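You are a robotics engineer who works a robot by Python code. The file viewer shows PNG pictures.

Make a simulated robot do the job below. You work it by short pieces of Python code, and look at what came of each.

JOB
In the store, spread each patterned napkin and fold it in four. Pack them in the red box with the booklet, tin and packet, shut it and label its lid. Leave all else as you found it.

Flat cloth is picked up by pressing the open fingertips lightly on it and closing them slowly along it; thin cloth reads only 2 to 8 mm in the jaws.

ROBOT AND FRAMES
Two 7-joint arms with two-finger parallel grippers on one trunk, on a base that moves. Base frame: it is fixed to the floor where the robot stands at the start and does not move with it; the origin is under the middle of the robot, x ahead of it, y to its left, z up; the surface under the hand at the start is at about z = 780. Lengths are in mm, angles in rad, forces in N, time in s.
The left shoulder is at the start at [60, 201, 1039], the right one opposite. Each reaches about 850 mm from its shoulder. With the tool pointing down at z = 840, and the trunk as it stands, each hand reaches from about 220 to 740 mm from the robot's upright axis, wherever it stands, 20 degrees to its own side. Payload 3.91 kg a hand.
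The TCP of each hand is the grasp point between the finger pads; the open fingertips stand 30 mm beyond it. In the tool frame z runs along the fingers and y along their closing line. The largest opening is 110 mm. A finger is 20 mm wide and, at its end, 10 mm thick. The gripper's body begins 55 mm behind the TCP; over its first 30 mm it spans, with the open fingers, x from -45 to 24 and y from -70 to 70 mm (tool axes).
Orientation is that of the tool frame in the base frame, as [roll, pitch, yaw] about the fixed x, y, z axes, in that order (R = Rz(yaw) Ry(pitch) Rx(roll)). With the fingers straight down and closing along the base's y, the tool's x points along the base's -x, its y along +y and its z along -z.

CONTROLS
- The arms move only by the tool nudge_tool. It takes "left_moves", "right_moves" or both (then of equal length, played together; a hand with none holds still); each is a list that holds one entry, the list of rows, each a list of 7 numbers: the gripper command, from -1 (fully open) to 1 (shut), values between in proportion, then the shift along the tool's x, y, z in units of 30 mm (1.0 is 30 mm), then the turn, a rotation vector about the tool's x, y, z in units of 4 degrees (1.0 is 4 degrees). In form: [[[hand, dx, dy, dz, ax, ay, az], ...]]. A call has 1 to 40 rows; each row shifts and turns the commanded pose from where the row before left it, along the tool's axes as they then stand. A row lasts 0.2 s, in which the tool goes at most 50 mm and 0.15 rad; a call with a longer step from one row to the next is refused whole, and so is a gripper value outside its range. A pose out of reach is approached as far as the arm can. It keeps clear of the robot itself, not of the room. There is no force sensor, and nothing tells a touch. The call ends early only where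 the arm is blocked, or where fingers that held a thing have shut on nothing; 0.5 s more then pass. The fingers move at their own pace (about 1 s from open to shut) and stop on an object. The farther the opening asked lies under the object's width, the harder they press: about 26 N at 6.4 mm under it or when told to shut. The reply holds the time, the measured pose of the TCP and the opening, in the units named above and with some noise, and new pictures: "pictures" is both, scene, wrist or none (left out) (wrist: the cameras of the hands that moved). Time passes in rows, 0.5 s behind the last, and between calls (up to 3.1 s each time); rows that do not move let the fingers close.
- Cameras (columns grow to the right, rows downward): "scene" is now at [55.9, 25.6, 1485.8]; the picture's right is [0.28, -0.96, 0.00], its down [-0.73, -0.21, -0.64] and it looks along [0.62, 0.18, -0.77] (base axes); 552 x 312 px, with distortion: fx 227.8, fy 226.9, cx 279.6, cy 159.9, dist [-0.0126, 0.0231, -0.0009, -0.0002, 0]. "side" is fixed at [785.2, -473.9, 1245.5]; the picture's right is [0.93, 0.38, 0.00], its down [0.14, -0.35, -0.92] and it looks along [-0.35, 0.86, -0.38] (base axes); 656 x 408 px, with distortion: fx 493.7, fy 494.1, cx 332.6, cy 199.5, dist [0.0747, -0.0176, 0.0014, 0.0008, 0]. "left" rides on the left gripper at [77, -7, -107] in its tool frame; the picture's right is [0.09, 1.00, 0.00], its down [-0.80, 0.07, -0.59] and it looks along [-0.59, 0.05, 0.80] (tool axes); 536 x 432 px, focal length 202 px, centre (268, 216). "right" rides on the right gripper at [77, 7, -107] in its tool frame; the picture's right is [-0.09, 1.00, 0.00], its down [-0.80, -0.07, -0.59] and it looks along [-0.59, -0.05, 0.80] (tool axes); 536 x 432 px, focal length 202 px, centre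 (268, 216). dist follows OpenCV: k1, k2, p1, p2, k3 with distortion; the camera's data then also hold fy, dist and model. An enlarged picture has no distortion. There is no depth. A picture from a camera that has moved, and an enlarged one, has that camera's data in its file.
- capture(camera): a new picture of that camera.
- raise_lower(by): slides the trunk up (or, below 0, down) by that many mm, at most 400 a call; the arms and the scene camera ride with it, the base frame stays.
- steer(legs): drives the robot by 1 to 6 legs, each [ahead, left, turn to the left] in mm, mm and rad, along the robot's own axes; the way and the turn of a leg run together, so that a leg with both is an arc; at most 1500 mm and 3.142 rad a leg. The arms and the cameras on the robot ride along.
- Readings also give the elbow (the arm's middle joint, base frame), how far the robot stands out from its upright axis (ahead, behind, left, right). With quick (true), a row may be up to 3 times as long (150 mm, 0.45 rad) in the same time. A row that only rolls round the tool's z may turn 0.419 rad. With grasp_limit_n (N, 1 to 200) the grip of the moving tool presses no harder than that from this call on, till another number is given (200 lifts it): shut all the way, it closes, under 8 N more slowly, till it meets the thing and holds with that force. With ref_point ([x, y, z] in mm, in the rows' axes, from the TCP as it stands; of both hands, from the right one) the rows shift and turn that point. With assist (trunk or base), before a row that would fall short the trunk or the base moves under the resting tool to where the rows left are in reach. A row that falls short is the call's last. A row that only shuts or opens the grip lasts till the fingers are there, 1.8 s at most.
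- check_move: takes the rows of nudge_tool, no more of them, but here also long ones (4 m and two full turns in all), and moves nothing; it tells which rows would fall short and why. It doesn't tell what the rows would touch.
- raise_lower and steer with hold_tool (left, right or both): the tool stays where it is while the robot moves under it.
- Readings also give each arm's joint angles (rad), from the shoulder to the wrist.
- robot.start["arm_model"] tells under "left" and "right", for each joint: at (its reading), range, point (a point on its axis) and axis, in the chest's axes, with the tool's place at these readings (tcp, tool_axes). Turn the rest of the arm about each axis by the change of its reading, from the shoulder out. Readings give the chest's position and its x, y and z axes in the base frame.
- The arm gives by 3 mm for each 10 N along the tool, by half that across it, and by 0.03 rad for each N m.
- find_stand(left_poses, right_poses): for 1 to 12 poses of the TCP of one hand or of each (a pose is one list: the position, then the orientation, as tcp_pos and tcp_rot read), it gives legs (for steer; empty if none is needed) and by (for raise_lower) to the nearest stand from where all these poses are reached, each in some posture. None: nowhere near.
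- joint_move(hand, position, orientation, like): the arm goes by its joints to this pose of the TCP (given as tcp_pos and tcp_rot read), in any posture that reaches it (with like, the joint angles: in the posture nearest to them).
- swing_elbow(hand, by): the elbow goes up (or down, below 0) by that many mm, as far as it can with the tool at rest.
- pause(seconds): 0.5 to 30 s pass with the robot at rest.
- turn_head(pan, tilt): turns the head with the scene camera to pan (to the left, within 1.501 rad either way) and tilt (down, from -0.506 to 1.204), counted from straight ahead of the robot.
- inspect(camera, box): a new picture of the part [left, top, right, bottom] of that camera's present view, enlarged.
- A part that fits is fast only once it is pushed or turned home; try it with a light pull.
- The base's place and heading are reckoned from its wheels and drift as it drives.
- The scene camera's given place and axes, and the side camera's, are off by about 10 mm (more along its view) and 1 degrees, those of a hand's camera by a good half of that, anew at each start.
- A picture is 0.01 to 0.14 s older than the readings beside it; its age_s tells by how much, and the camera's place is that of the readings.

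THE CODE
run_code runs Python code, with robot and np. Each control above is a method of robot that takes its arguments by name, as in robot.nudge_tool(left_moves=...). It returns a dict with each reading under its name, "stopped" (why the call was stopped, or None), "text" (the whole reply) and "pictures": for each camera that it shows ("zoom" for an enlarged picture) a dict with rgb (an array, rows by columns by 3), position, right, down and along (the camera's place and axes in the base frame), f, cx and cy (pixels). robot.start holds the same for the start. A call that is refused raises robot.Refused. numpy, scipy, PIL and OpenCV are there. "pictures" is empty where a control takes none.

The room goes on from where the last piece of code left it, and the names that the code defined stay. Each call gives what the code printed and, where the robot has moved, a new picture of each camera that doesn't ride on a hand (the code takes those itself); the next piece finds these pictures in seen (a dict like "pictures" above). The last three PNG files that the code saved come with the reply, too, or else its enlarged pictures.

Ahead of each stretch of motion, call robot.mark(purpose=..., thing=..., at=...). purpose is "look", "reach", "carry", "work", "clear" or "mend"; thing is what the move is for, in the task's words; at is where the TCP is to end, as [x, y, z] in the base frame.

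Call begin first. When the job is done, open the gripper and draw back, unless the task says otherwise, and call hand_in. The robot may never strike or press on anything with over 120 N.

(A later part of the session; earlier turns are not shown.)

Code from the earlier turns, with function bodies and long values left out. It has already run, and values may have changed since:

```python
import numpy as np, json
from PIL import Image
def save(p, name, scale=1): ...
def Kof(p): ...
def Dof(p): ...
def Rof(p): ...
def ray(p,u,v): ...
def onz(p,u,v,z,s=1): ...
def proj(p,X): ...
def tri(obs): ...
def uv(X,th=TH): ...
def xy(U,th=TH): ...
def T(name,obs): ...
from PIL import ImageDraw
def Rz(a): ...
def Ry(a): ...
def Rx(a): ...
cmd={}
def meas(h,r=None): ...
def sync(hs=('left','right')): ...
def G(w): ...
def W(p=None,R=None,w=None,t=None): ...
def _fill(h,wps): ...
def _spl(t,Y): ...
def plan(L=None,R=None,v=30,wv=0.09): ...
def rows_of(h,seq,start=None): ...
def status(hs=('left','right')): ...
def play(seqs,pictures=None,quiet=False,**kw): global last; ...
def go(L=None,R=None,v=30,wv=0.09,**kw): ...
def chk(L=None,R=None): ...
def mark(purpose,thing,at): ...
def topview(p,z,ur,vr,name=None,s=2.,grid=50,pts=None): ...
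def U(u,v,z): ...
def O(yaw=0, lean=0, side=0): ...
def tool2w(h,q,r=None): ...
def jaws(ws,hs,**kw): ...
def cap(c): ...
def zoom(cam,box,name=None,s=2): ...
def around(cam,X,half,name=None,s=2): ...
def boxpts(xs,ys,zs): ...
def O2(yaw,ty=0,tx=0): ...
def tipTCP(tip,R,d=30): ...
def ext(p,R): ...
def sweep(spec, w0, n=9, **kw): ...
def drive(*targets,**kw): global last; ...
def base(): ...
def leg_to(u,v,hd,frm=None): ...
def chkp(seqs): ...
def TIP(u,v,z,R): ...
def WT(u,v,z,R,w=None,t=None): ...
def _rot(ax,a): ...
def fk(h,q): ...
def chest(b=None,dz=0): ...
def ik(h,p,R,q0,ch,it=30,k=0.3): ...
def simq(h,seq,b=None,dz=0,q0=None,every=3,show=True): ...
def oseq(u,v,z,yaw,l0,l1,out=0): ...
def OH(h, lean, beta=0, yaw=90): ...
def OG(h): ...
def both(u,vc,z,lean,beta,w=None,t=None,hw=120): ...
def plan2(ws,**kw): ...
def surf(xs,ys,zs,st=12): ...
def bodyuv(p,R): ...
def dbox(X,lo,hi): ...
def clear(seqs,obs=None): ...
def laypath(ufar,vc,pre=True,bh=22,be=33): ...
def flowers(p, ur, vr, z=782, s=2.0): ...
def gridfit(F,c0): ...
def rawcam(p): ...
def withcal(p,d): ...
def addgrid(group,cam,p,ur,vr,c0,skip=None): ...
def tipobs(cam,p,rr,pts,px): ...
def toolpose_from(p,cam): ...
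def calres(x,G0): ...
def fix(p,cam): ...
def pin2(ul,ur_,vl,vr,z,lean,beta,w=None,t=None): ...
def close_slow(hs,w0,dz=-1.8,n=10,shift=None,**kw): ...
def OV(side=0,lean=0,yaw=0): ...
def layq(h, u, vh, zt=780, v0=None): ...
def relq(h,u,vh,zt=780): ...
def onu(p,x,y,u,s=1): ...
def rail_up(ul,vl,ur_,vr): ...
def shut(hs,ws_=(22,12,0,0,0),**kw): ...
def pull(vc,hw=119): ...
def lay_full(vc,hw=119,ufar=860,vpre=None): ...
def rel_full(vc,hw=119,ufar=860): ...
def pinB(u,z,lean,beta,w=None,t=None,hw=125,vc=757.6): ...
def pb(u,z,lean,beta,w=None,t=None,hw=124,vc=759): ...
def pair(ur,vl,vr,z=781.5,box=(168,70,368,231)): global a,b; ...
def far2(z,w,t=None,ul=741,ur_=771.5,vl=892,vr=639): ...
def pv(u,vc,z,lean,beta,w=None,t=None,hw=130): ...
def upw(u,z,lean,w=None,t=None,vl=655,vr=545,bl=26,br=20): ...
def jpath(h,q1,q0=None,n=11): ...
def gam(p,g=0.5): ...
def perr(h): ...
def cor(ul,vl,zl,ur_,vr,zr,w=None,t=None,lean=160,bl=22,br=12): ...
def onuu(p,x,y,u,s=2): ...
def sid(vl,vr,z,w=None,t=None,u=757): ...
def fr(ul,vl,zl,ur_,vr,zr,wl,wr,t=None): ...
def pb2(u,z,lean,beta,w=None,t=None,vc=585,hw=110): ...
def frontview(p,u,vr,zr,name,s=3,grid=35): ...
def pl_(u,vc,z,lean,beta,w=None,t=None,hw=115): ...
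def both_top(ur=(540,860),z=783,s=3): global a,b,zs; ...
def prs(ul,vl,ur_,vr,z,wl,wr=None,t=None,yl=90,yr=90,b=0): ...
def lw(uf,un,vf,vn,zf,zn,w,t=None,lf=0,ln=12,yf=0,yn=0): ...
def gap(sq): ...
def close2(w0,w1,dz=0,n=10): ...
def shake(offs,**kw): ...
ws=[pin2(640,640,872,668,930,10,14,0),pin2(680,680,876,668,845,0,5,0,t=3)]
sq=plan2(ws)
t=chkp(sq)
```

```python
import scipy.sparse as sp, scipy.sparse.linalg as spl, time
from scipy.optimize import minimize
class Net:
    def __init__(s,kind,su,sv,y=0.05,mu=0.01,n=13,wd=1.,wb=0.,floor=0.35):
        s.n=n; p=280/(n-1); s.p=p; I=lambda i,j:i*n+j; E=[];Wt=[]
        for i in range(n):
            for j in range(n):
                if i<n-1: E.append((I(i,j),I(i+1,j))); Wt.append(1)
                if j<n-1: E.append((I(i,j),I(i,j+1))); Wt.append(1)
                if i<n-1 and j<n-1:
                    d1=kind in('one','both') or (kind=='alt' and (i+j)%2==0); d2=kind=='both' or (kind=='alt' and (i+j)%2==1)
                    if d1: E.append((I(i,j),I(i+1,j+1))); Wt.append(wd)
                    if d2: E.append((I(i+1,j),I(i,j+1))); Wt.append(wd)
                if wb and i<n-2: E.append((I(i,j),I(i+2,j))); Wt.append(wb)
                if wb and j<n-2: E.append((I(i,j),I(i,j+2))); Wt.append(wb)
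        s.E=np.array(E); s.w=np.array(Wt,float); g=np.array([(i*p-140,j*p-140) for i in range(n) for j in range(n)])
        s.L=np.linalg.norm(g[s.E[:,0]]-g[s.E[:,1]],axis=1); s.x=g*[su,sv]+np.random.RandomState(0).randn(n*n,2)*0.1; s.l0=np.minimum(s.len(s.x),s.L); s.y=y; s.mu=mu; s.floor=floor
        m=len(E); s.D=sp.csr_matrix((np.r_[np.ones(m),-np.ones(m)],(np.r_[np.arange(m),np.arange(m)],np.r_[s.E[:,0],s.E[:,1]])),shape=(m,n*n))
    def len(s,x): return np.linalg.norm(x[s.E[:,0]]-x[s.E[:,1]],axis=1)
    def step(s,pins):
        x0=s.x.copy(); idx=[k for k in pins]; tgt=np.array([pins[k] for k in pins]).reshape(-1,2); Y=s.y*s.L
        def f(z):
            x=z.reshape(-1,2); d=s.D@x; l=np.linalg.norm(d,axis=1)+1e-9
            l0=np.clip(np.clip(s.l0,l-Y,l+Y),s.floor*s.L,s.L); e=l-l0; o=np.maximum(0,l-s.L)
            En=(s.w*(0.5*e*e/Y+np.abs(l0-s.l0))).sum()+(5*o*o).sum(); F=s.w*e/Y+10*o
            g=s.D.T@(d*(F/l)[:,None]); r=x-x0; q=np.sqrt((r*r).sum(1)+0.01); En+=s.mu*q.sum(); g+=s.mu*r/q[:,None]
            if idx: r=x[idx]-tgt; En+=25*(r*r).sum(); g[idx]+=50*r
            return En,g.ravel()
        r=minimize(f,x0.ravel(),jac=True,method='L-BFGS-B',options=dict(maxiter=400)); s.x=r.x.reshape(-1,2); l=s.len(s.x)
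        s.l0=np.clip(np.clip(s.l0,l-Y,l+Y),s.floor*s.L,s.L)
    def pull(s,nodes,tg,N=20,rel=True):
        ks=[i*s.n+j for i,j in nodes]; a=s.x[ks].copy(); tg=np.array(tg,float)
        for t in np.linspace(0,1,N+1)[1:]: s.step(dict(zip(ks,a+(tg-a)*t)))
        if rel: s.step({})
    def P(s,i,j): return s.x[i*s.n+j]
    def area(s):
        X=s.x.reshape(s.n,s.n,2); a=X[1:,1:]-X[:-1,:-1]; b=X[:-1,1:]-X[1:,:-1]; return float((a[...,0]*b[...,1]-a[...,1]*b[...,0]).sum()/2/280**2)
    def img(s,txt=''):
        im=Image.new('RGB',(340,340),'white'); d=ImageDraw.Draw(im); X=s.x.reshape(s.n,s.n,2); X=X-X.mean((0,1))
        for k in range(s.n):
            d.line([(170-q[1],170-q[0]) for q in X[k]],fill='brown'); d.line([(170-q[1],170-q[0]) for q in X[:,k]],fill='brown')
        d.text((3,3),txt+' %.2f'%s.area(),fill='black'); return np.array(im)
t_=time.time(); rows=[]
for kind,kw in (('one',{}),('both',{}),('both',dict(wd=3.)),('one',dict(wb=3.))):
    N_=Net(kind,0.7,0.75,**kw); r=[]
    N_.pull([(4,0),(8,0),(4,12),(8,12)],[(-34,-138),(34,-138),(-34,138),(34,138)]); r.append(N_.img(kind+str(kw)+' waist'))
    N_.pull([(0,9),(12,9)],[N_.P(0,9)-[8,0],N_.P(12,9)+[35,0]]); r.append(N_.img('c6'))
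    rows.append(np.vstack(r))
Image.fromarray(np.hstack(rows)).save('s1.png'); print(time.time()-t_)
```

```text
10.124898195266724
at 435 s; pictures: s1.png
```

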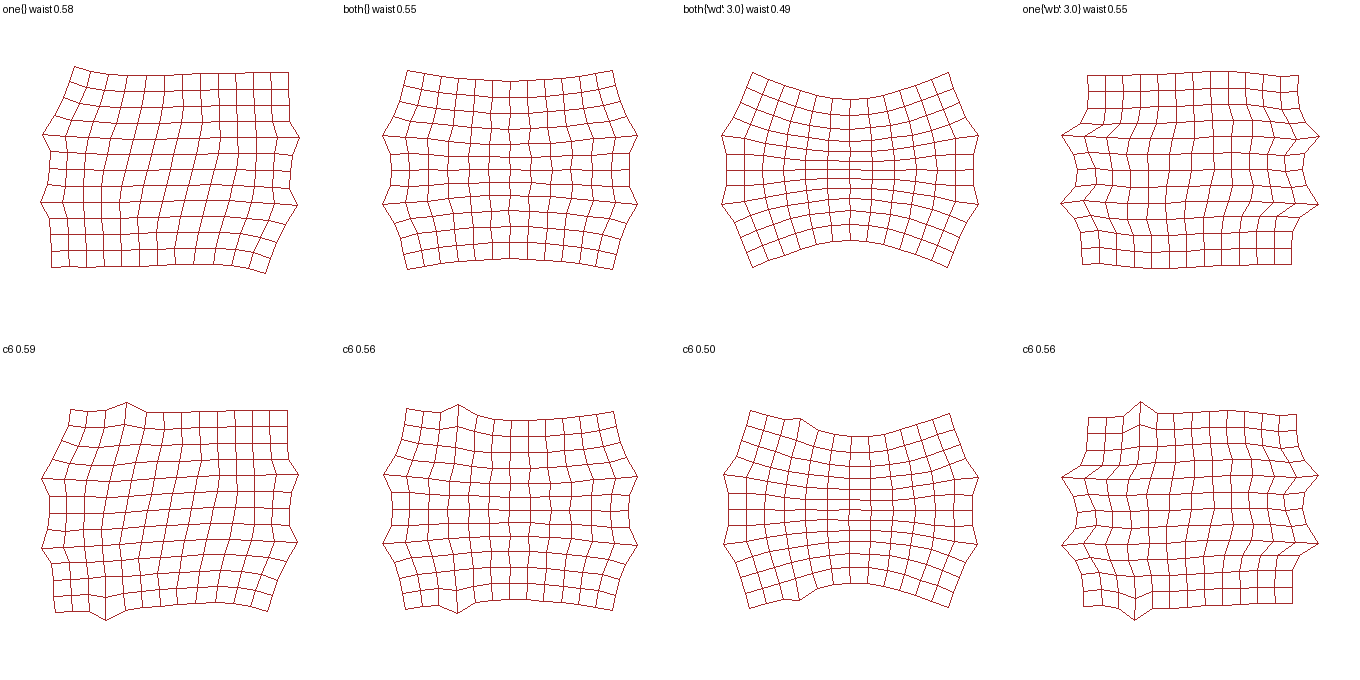

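```python
class Net2(Net):
    def __init__(s,*a,yt=0.1,yc=0.01,**k): Net.__init__(s,*a,**k); s.yt=yt; s.yc=yc; s.K=10
    def step(s,pins):
        x0=s.x.copy(); idx=[k for k in pins]; tgt=np.array([pins[k] for k in pins]).reshape(-1,2); Yt=s.yt*s.L; Yc=s.yc*s.L; k=s.w/Yt
        def f(z):
            x=z.reshape(-1,2); d=s.D@x; l=np.linalg.norm(d,axis=1)+1e-9
            l0=np.clip(np.clip(s.l0,l-Yt,l+Yc),s.floor*s.L,s.L); e=l-l0; o=np.maximum(0,l-s.L); dl=l0-s.l0
            En=(k*(0.5*e*e+np.where(dl>0,dl*Yt,-dl*Yc))).sum()+(0.5*s.K*o*o).sum(); F=k*e+s.K*o
            g=s.D.T@(d*(F/l)[:,None]); r=x-x0; q=np.sqrt((r*r).sum(1)+0.01); En+=s.mu*q.sum(); g+=s.mu*r/q[:,None]
            if idx: r=x[idx]-tgt; En+=25*(r*r).sum(); g[idx]+=50*r
            return En,g.ravel()
        r=minimize(f,x0.ravel(),jac=True,method='L-BFGS-B',options=dict(maxiter=600)); s.x=r.x.reshape(-1,2); l=s.len(s.x)
        s.l0=np.clip(np.clip(s.l0,l-Yt,l+Yc),s.floor*s.L,s.L)
t_=time.time(); rows=[]
for kind,kw in (('one',{}),('both',{}),('alt',{}),('both',dict(yt=0.3,yc=0.02))):
    N_=Net2(kind,0.7,0.75,mu=0.002,**kw); r=[]
    N_.pull([(4,0),(8,0),(4,12),(8,12)],[(-34,-138),(34,-138),(-34,138),(34,138)]); r.append(N_.img(kind+str(kw)+' waist'))
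    N_.pull([(0,9),(12,9)],[N_.P(0,9)-[8,0],N_.P(12,9)+[35,0]]); r.append(N_.img('c6'))
    rows.append(np.vstack(r))
Image.fromarray(np.hstack(rows)).save('s1.png'); print(time.time()-t_)
```

```text
13.056056261062622
at 435 s; pictures: s1.png
```

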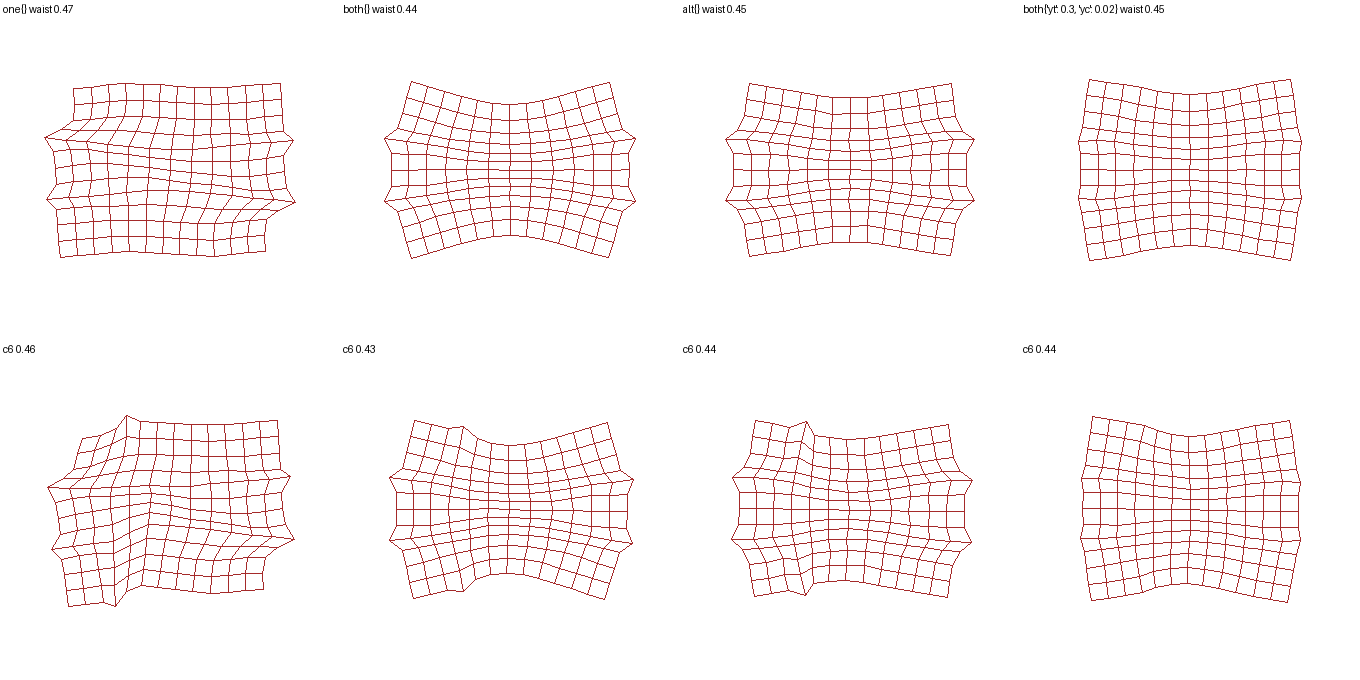

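```python
mark('mend','brown napkin',U(690,700,1440))
last=robot.raise_lower(by=100); sync(); status()
ws=[pin2(630,630,800,594,1080,20,14,0),pin2(615,615,715,512,1270,42,20,0),pin2(660,660,692,490,1400,45,22,0),pin2(712,712,692,490,1425,40,22,0,t=3)]
sq=plan2(ws); print(gap(sq)); t=chkp(sq); clear(sq)
if 'every row' in t and gap(sq).min()>15:
    play(sq)
```

```text
left uvz [681.1 879.1 972.6] err [0. 0. 0.] rot err 0.0 w 2.2 elbow [ 409. 1000. 1298.] q [0.609, 0.852, 0.705, 1.428, -0.874, 1.145, 1.908]
right uvz [682.8 665.5 973.1] err [0. 0. 0.] rot err 0.0 w 2.0 elbow [ 445.  508. 1333.] q [-0.639, 1.145, -0.276, 1.129, 0.024, 1.007, 2.058]
[ 32.  38.  47.  56.  65.  72.  76.  81.  86.  90.  94.  96.  99. 101.
 103. 104. 106. 106. 106. 106.]
20 rows: every row is in reach
  left clearance {}
  right clearance {}
rows 20 t 442.2
left uvz [ 696.6  702.4 1447.3] err [ 2.5 -0.9  1. ] rot err 0.2 w 2.2 elbow [ 289.  763. 1463.] q [2.162, -0.499, 1.99, 0.873, 0.545, 1.349, 1.422]
right uvz [ 695.5  478.8 1446.9] err [1.4 0.1 0.6] rot err 0.6 w 2.0 elbow [ 295.  352. 1460.] q [-0.681, 0.382, -0.435, 0.86, 0.072, 1.292, 1.637]
at 442 s; pictures: scene, side
```

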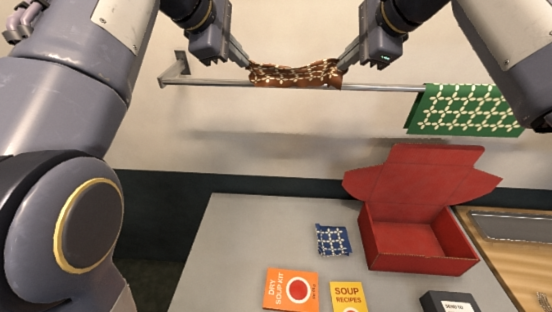

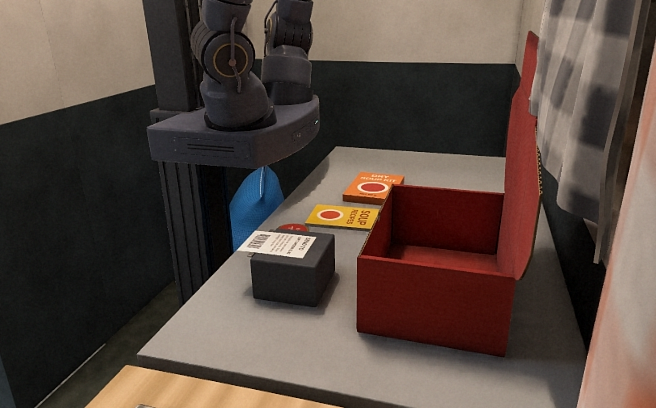

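```python
zs=around('scene',U(715,590,1400),75,'z1.png',2)
a=cap('left'); b=cap('right'); Image.fromarray(np.hstack([a['rgb'],b['rgb']]).astype(np.uint8)).resize((1608,648),Image.LANCZOS).save('z3.png')
print(uv(a['position']),uv(b['position']))
```

```text
[ 614.7  672.3 1555.3] [ 617.3  514.4 1545.8]
at 442 s; pictures: z1.png, z3.png
```

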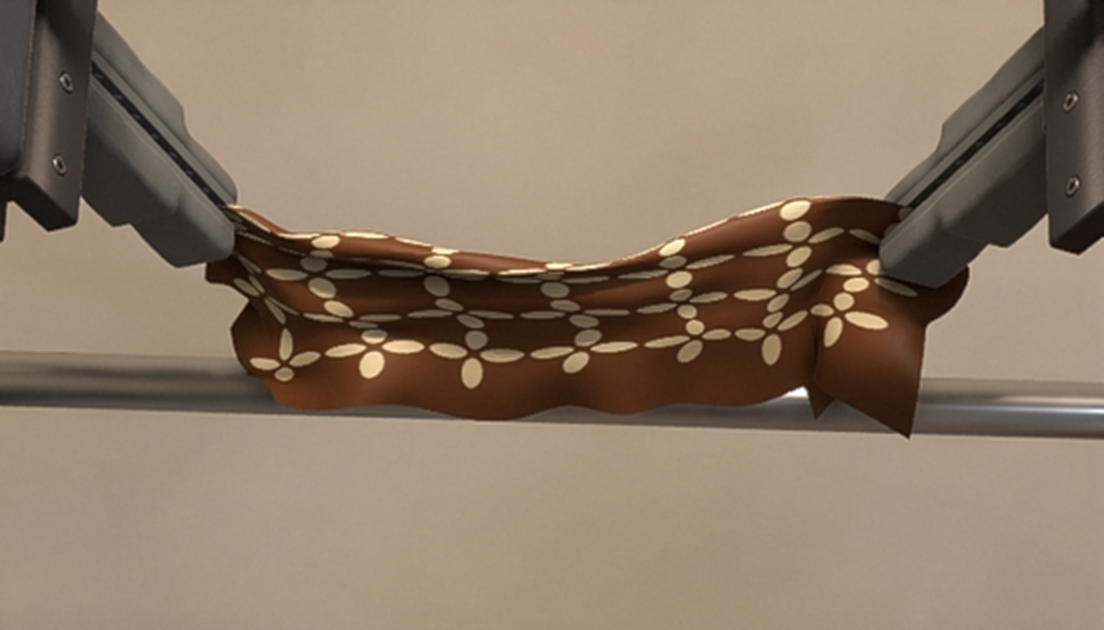

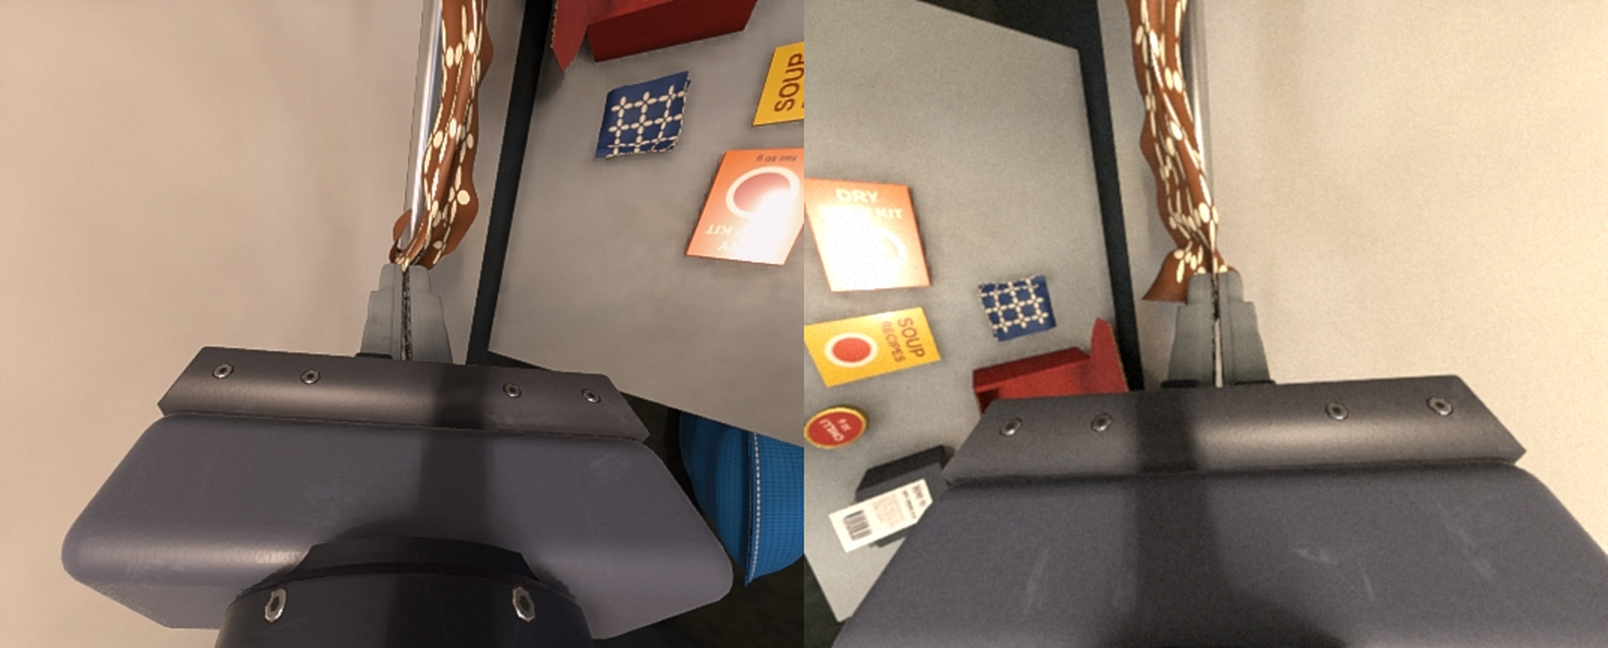

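```python
za=around('left',U(725,650,1400),90,'z2.png',2); zb=around('right',U(725,530,1400),90,'z3.png',2)
def rays_uz(p,pts,s):
    o=uv(p['position']); out=[]
    for x,y in pts:
        X=onuu(p,x,y,760,s) if False else None
    return o
```

```text
at 442 s; pictures: z2.png, z3.png
```

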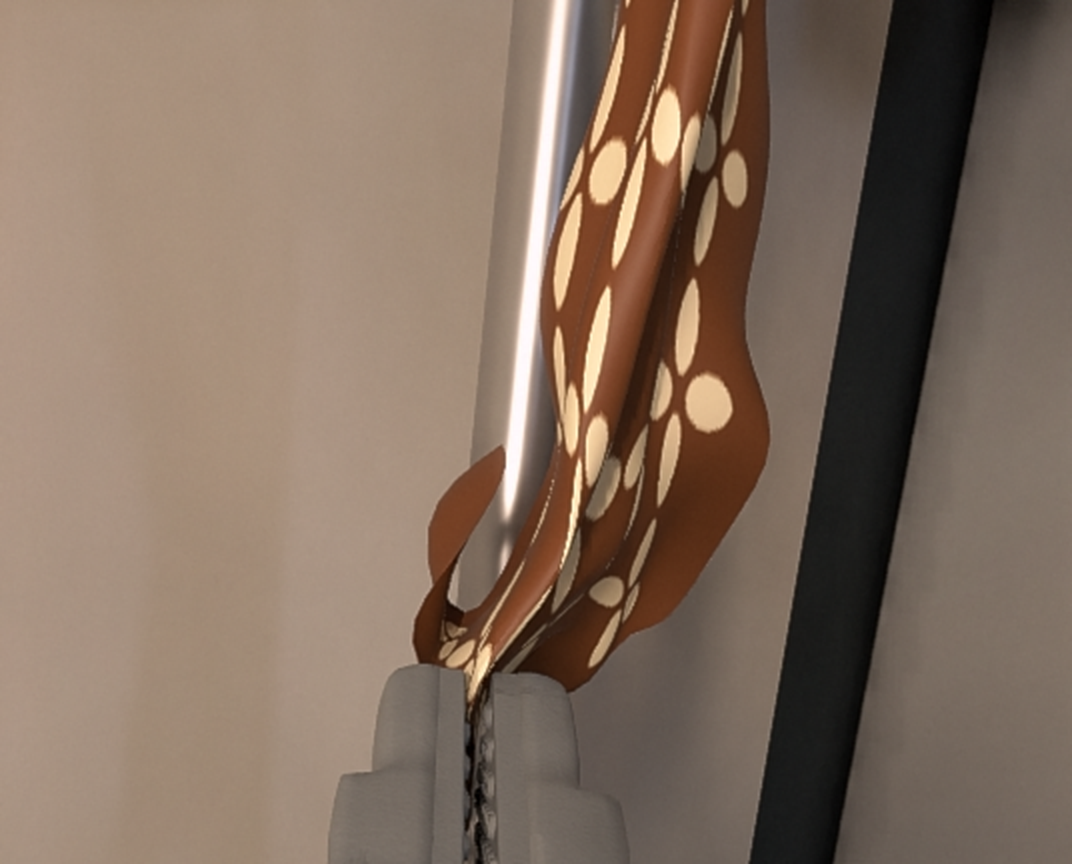

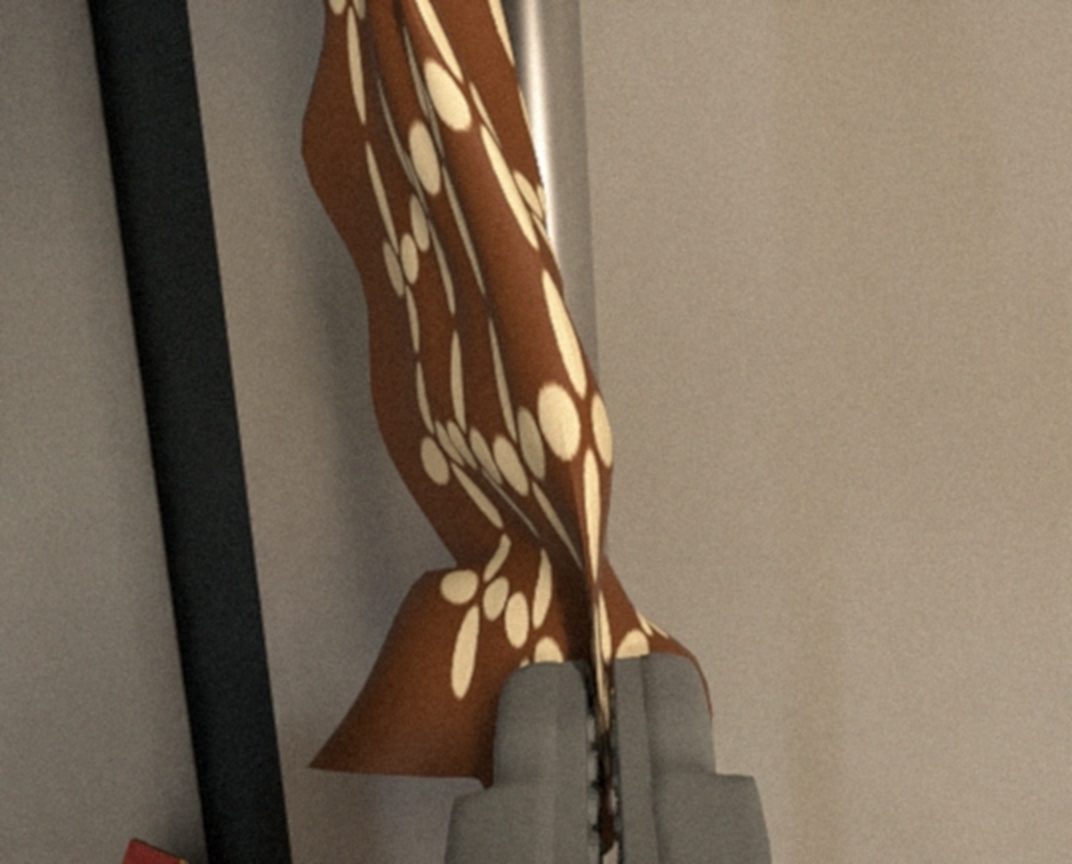

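```python
for n,s_,o,q in [('r1c2',(373,348),za,(678,388)),('r1c3',(473,355),za,(715,185)),('r1c7',(836,314),zb,(478,597)),('corner',(910,436),zb,(311,767)),('r4c6',(795,222),zb,(540,430))]:
    X,e=tri([(zs,s_[0],s_[1],2),(o,q[0],q[1],2)]); print(n,np.round(uv(X),1),e)
def line_uz(p,x,y):
    o,d=ray(p,(x+.5)/2-.5,(y+.5)/2-.5); o=uv(o); d=uv(d*1000)/1000; return o,d
def rod_from(obs):
    A=[];B=[]
    for p,x,y in obs:
        o,d=line_uz(p,x,y); n=np.array([-d[2],d[0]]); n/=np.linalg.norm(n); A.append(n); B.append(n@o[[0,2]])
    return np.linalg.lstsq(np.array(A),np.array(B),rcond=None)[0].round(1)
print(rod_from([(zs,100,381),(za,565,5)]),rod_from([(zs,1000,408),(zb,540,5)]))
print(onuu(zs,490,419,718),onuu(zs,818,416,730),onuu(zs,560,265,712))
```

```text
r1c2 [ 706.4  642.9 1394.1] [0.4, 0.4]
r1c3 [ 706.4  615.  1391.9] [1.2, 1.2]
r1c7 [ 708.1  509.3 1405.9] [0.6, 0.6]
corner [ 694.1  485.2 1376.1] [0.4, 0.4]
r4c6 [ 699.6  526.5 1434. ] [0.3, 0.3]
[ 756.6 1361. ] [ 765.6 1354.5]
[ 718.   608.9 1367.9] [ 730.   506.8 1365.9] [ 712.   589.4 1416.9]
at 442 s; pictures: none, as the robot has not moved
```

```python
ws=[pin2(745,745,694,488,1410,46,22,0,t=4),pin2(782,782,694,488,1396,50,22,0,t=6)]
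sq=plan2(ws); t=chkp(sq); clear(sq)
def look3(u,z,h=75,hh=100):
    global zs,za,zb
    zs=around('scene',U(u,590,z),h,'z1.png',2)
    za=around('left',U(u,650,z),hh); zb=around('right',U(u,530,z),hh)
    Image.fromarray(np.hstack([za['rgb'],zb['rgb']]).astype(np.uint8)).resize((1608,648),Image.LANCZOS).save('z3.png')
if 'every row' in t:
    mark('mend','brown napkin',U(760,705,1414)); play(sq); look3(765,1370)
```

```text
10 rows: every row is in reach
  left clearance {}
  right clearance {}
rows 10 t 444.8
left uvz [ 762.6  704.6 1414.8] err [ 1.9 -0.6  0.9] rot err 0.5 w 2.2 elbow [ 317.  744. 1453.] q [2.244, -0.597, 1.957, 0.956, 0.754, 1.091, 1.206]
right uvz [ 762.1  476.9 1414.4] err [1.4 0.1 0.5] rot err 0.5 w 2.0 elbow [ 318.  353. 1453.] q [-0.576, 0.442, -0.401, 0.951, 0.145, 0.972, 1.485]
at 445 s; pictures: scene, side, z1.png, z3.png
```

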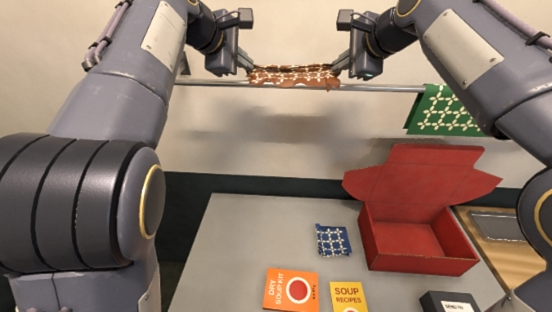

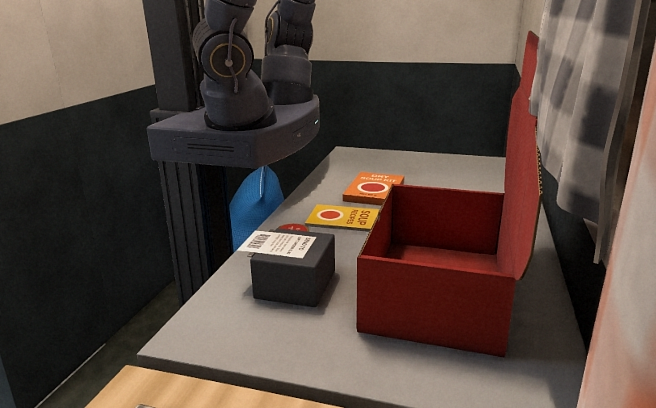

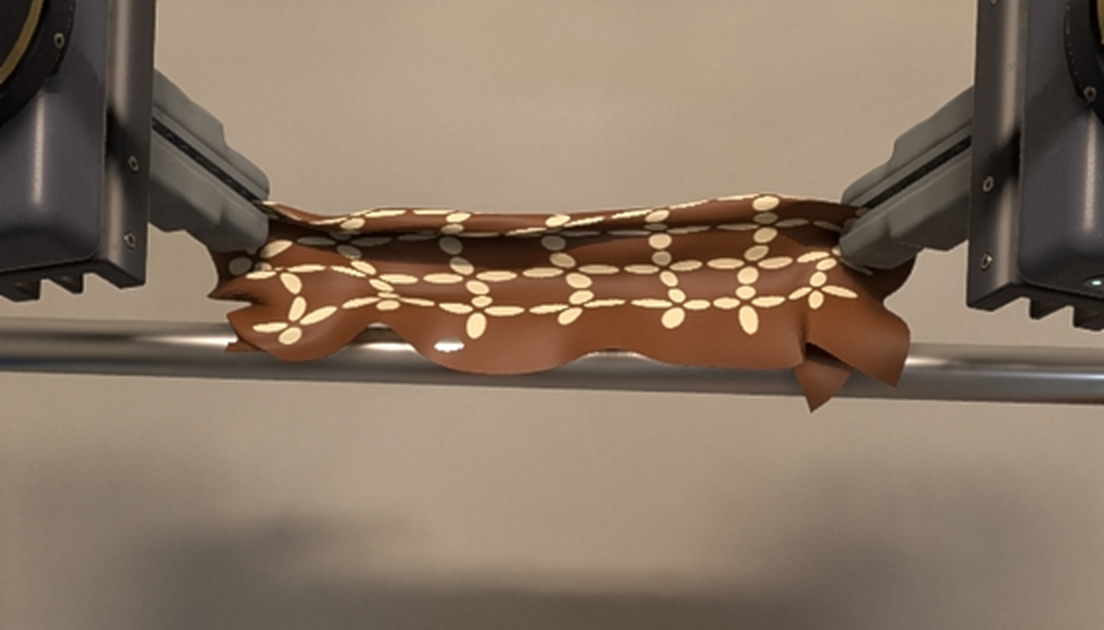

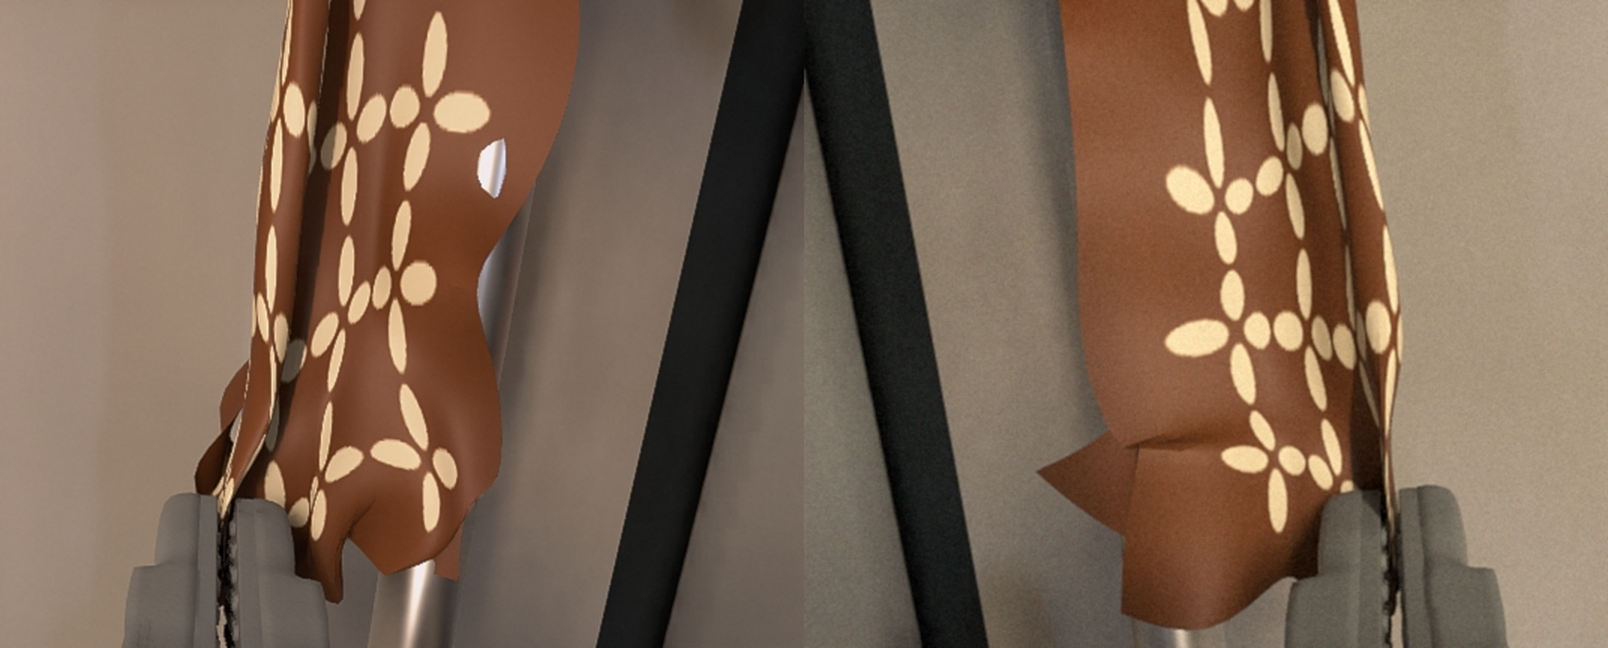

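```python
X,e=tri([(zs,812,411,2),(zb,155.3,313.3,1)]); print('far tip',uv(X),e)
X,e=tri([(zs,896,387,2),(zb,(1122-804)/1.5,613/1.5,1)]); print('near corner',uv(X),e)
def pin3(ul,vl,zl,ur_,vr,zr,lean,beta,w=None,t=None): return {'left':WT(ul,vl,zl,OH('left',lean,beta),w,t),'right':WT(ur_,vr,zr,OH('right',lean,beta),w,t)}
sq=plan2([pin3(769,693,1387,778,490,1422,48,22,0,t=6)]); t=chkp(sq); clear(sq)
if 'every row' in t:
    mark('mend','brown napkin',U(757,478,1440)); play(sq); look3(765,1370)
```

```text
far tip [ 736.   506.7 1353.7] [0.6, 0.6]
near corner [ 745.9  478.8 1357.9] [0.1, 0.1]
6 rows: every row is in reach
  left clearance {}
  right clearance {}
rows 6 t 446.6
left uvz [ 750.7  703.4 1406.7] err [ 2.3 -0.8  1.1] rot err 0.2 w 2.2 elbow [ 307.  744. 1457.] q [2.197, -0.576, 1.936, 1.014, 0.733, 1.091, 1.21]
right uvz [ 758.2  478.3 1441. ] err [ 0.9 -0.4  0.4] rot err 0.2 w 2.0 elbow [ 329.  362. 1450.] q [-0.572, 0.483, -0.403, 0.794, 0.143, 1.117, 1.524]
at 447 s; pictures: scene, side, z1.png, z3.png
```

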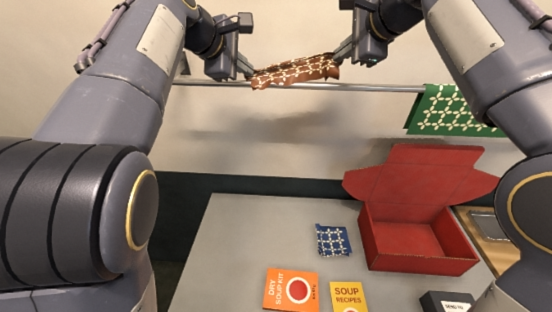

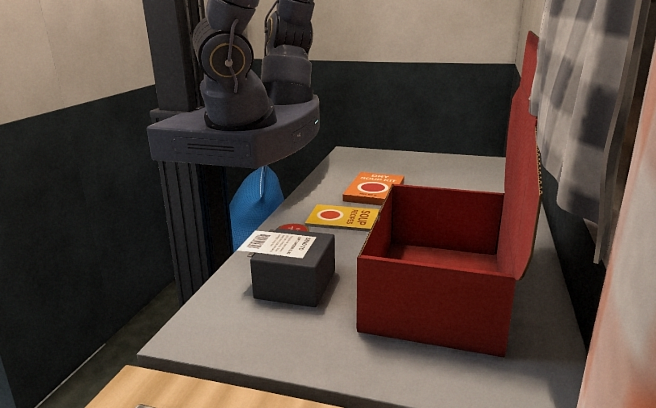

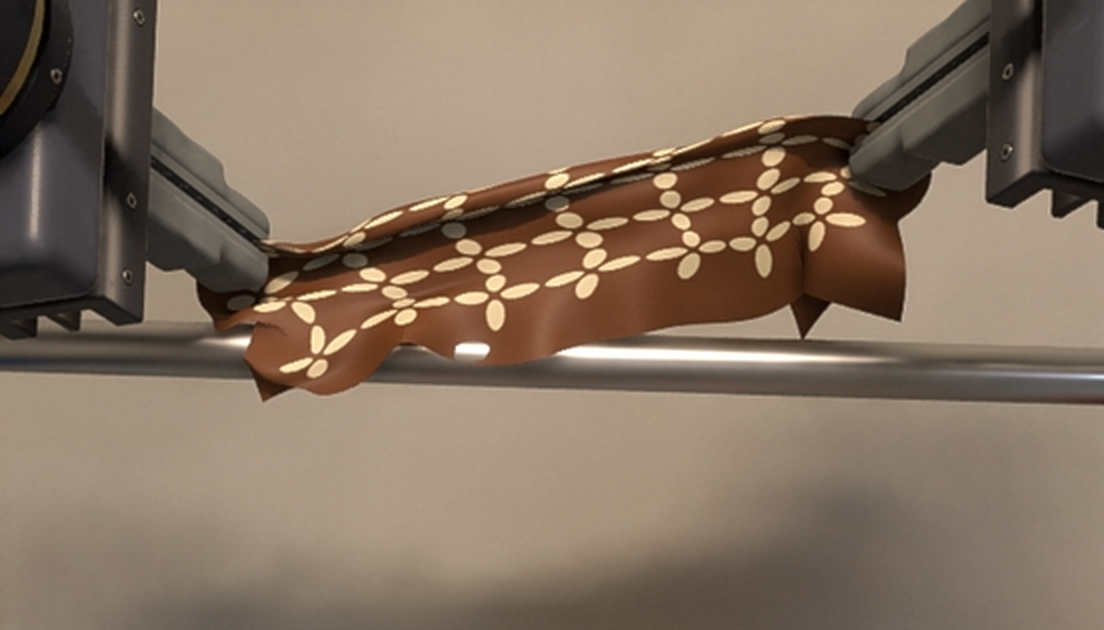

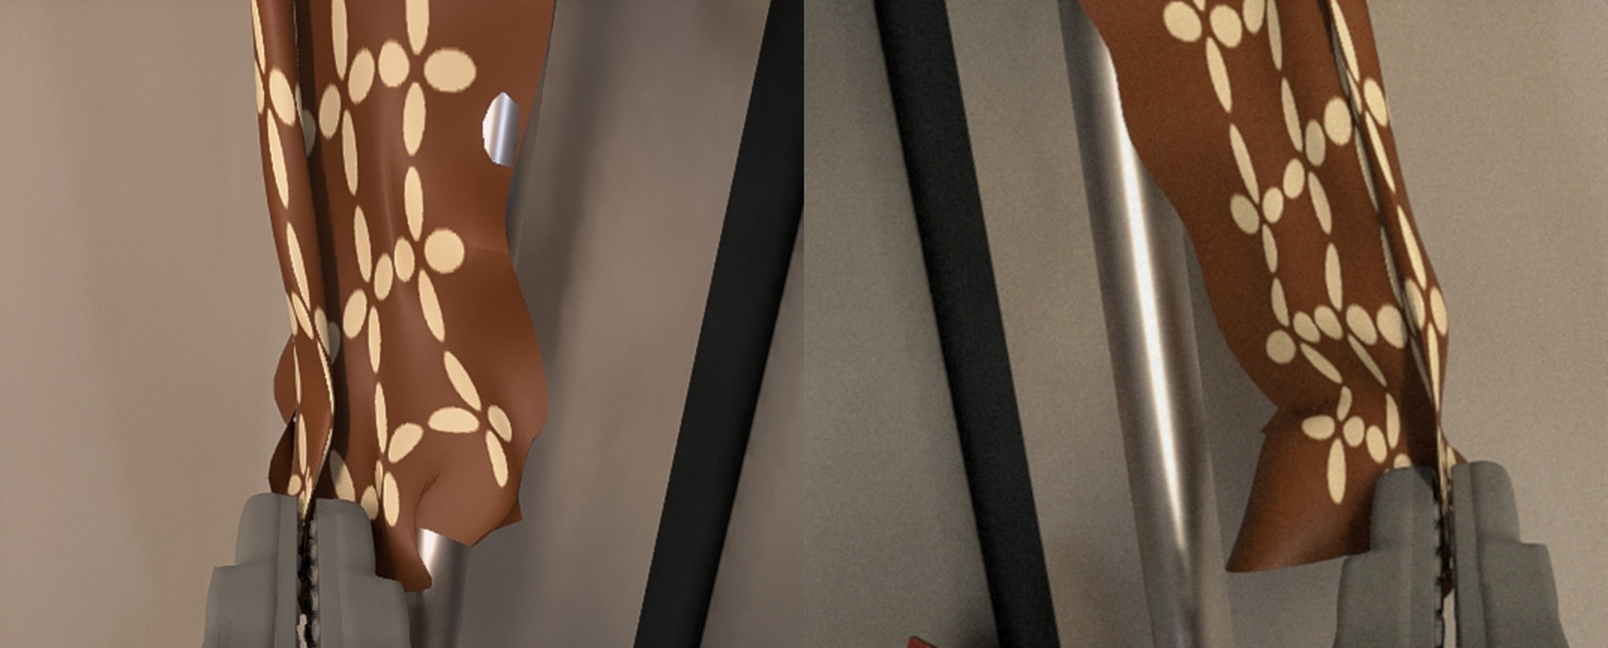

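```python
for n,s_,q in [('far tip',(803,339),(1262,432)),('near corner',(901,322),(1226,571)),('r1c6',(762,238),(1291,335)),('r1c5',(690,247),(1264,222))]:
    X,e=tri([(zs,s_[0],s_[1],2),(zb,(q[0]-804)/1.5,q[1]/1.5,1)]); print(n,uv(X),e)
print(rod_from([(zs,1000,372),(zb,(1150-804)/1.5*2,330/1.5*2)]))
```

```text
far tip [ 783.5  505.8 1357.8] [1.3, 1.3]
near corner [ 758.8  478.5 1374. ] [0.5, 0.5]
r1c6 [ 765.5  525.2 1397.5] [0.5, 0.5]
r1c5 [ 765.5  546.6 1393.8] [0.5, 0.5]
[ 758.  1358.4]
at 447 s; pictures: none, as the robot has not moved
```

```python
sq=plan2([pin3(767,693,1387,759,490,1419,47,22,0,t=4),pin3(765,693,1385,757,489,1400,46,22,0,t=3),pin3(765,693,1384,763,489,1384,46,22,0,t=3)]); t=chkp(sq); clear(sq)
if 'every row' in t:
    mark('mend','brown napkin',U(743,478,1403)); play(sq); look3(760,1360)
```

```text
10 rows: every row is in reach
  left clearance {}
  right clearance {}
rows 10 t 449.8
left uvz [ 747.1  703.3 1403.9] err [ 2.1 -0.9  0.6] rot err 0.1 w 2.2 elbow [ 308.  744. 1456.] q [2.201, -0.581, 1.93, 1.004, 0.73, 1.126, 1.229]
right uvz [ 743.4  478.2 1404. ] err [0.4 0.5 0.7] rot err 0.4 w 2.0 elbow [ 309.  350. 1457.] q [-0.602, 0.41, -0.41, 1.0, 0.122, 1.021, 1.527]
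at 450 s; pictures: scene, side, z1.png, z3.png
```

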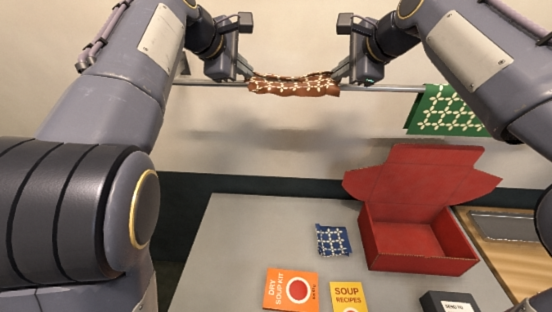

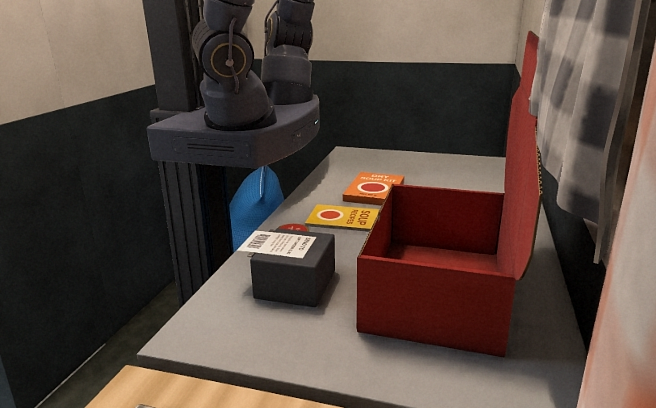

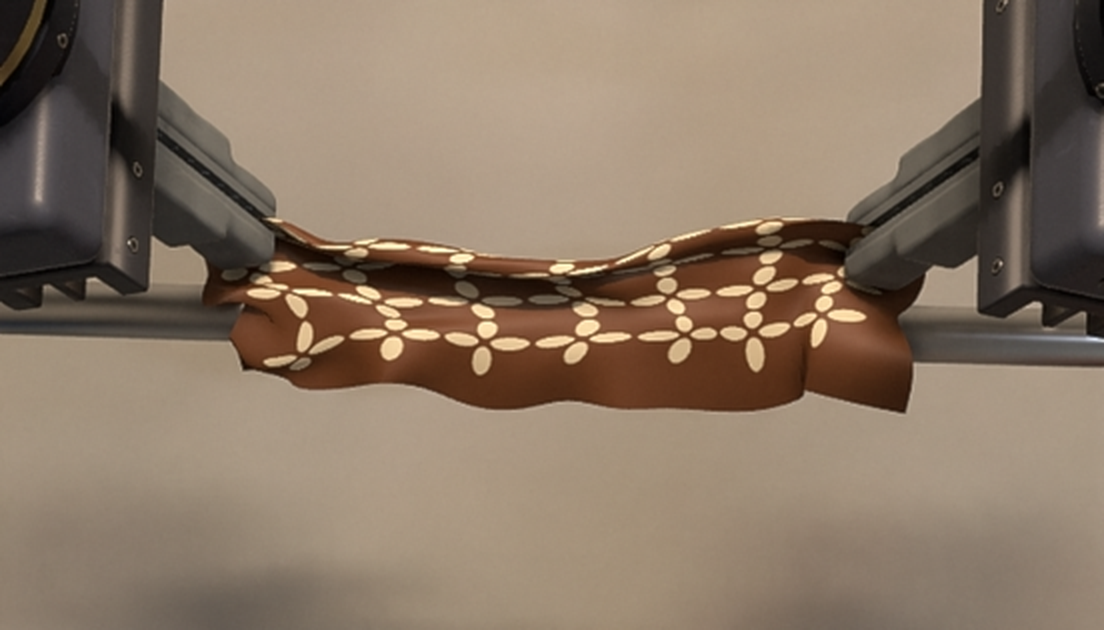

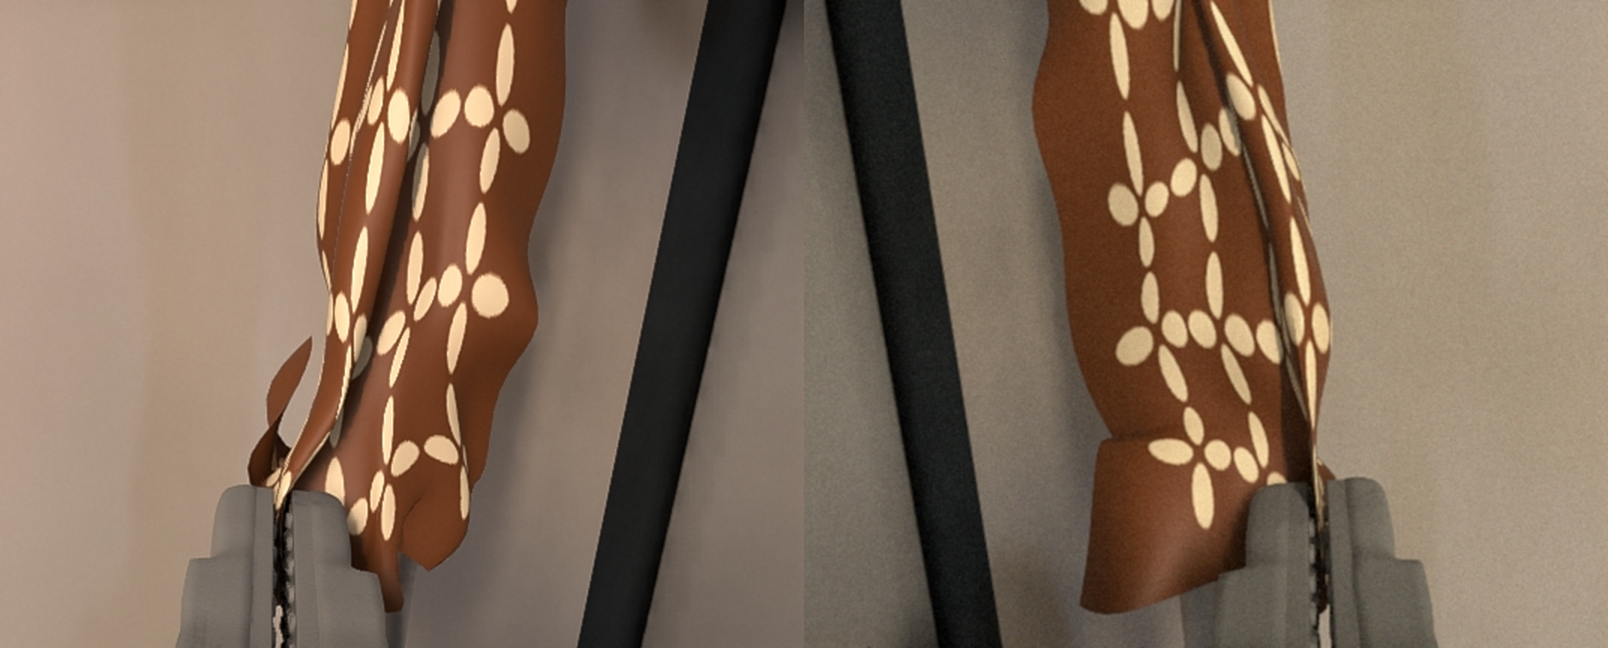

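```python
sq1=plan2([pin3(768,718,1388,766,514,1387,46,22,0,t=3),pin3(773,743,1384,769,539,1383,46,22,0,t=3)])
R0=OH('right',46,22); yv=np.array([np.cos(np.radians(46)),0,np.sin(np.radians(46))])
wr=[WT(769+8,539,1383+8,R0,22,t=3),WT(760,515,1418,R0,30,t=2),WT(700,495,1420,OH('right',70,30),36),WT(680,490,1340,OH('right',112,40),42),WT(745,505,1295,OH('right',148,45),46)]
t=chkp(sq1)
if 'every row' in t:
    mark('mend','brown napkin',U(752,754,1403)); play(sq1)
    sq=plan(R=wr); t=chkp(sq); clear(sq)
    if 'every row' in t:
        mark('mend','brown napkin',U(735,484,1277)); play(sq)
        zs=around('scene',U(760,640,1360),75,'z1.png',2); b=cap('right'); save(b,'z3.png',2)
```

```text
6 rows: left hand would fall short: row 5, 6 (row 5: joint 1 at its end (1 is at the shoulder); short by 5.0 mm and 0.0 rad; another posture of the arm reaches the last pose; with assist the robot looks for a place from which the rows are in reach)
at 450 s; pictures: scene, side
```

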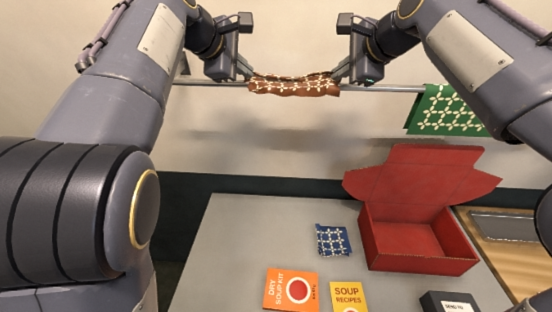

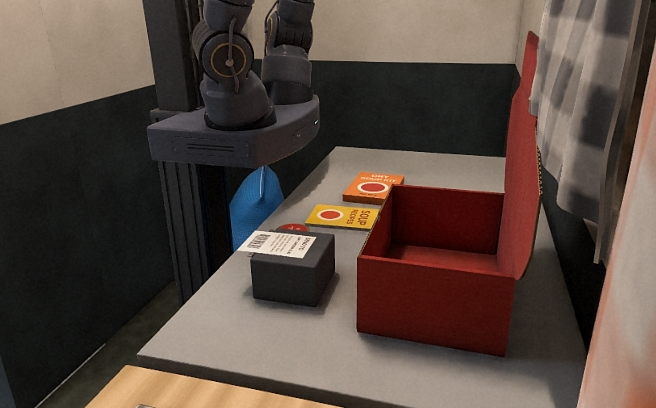

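```python
sq1=plan2([pin3(773,692,1384,768,489,1383,46,22,0,t=3)])
wr=[WT(768+8,489,1383+8,R0,22,t=3),WT(760,466,1418,R0,30,t=2),WT(700,450,1420,OH('right',70,30),36),WT(680,450,1340,OH('right',110,38),42),WT(742,462,1292,OH('right',145,44),46)]
t=chkp(sq1)
if 'every row' in t:
    mark('mend','brown napkin',U(752,703,1403)); play(sq1,quiet=True)
    sq=plan(R=wr); t=chkp(sq); clear(sq)
    if 'every row' in t:
        mark('mend','brown napkin',U(730,441,1274)); play(sq)
        zs=around('scene',U(760,590,1360),75,'z1.png',2); b=cap('right'); save(b,'z3.png',2)
```

```text
3 rows: every row is in reach
25 rows: every row is in reach
  right clearance {}
rows 25 t 456.7
right uvz [ 728.9  441.  1275.4] err [-0.7 -0.1  1.1] rot err 0.2 w 46.8 elbow [ 428.  338. 1381.] q [-0.168, 0.766, -0.487, 1.602, 2.232, 1.799, -1.621]
at 457 s; pictures: scene, side, z1.png, z3.png
```

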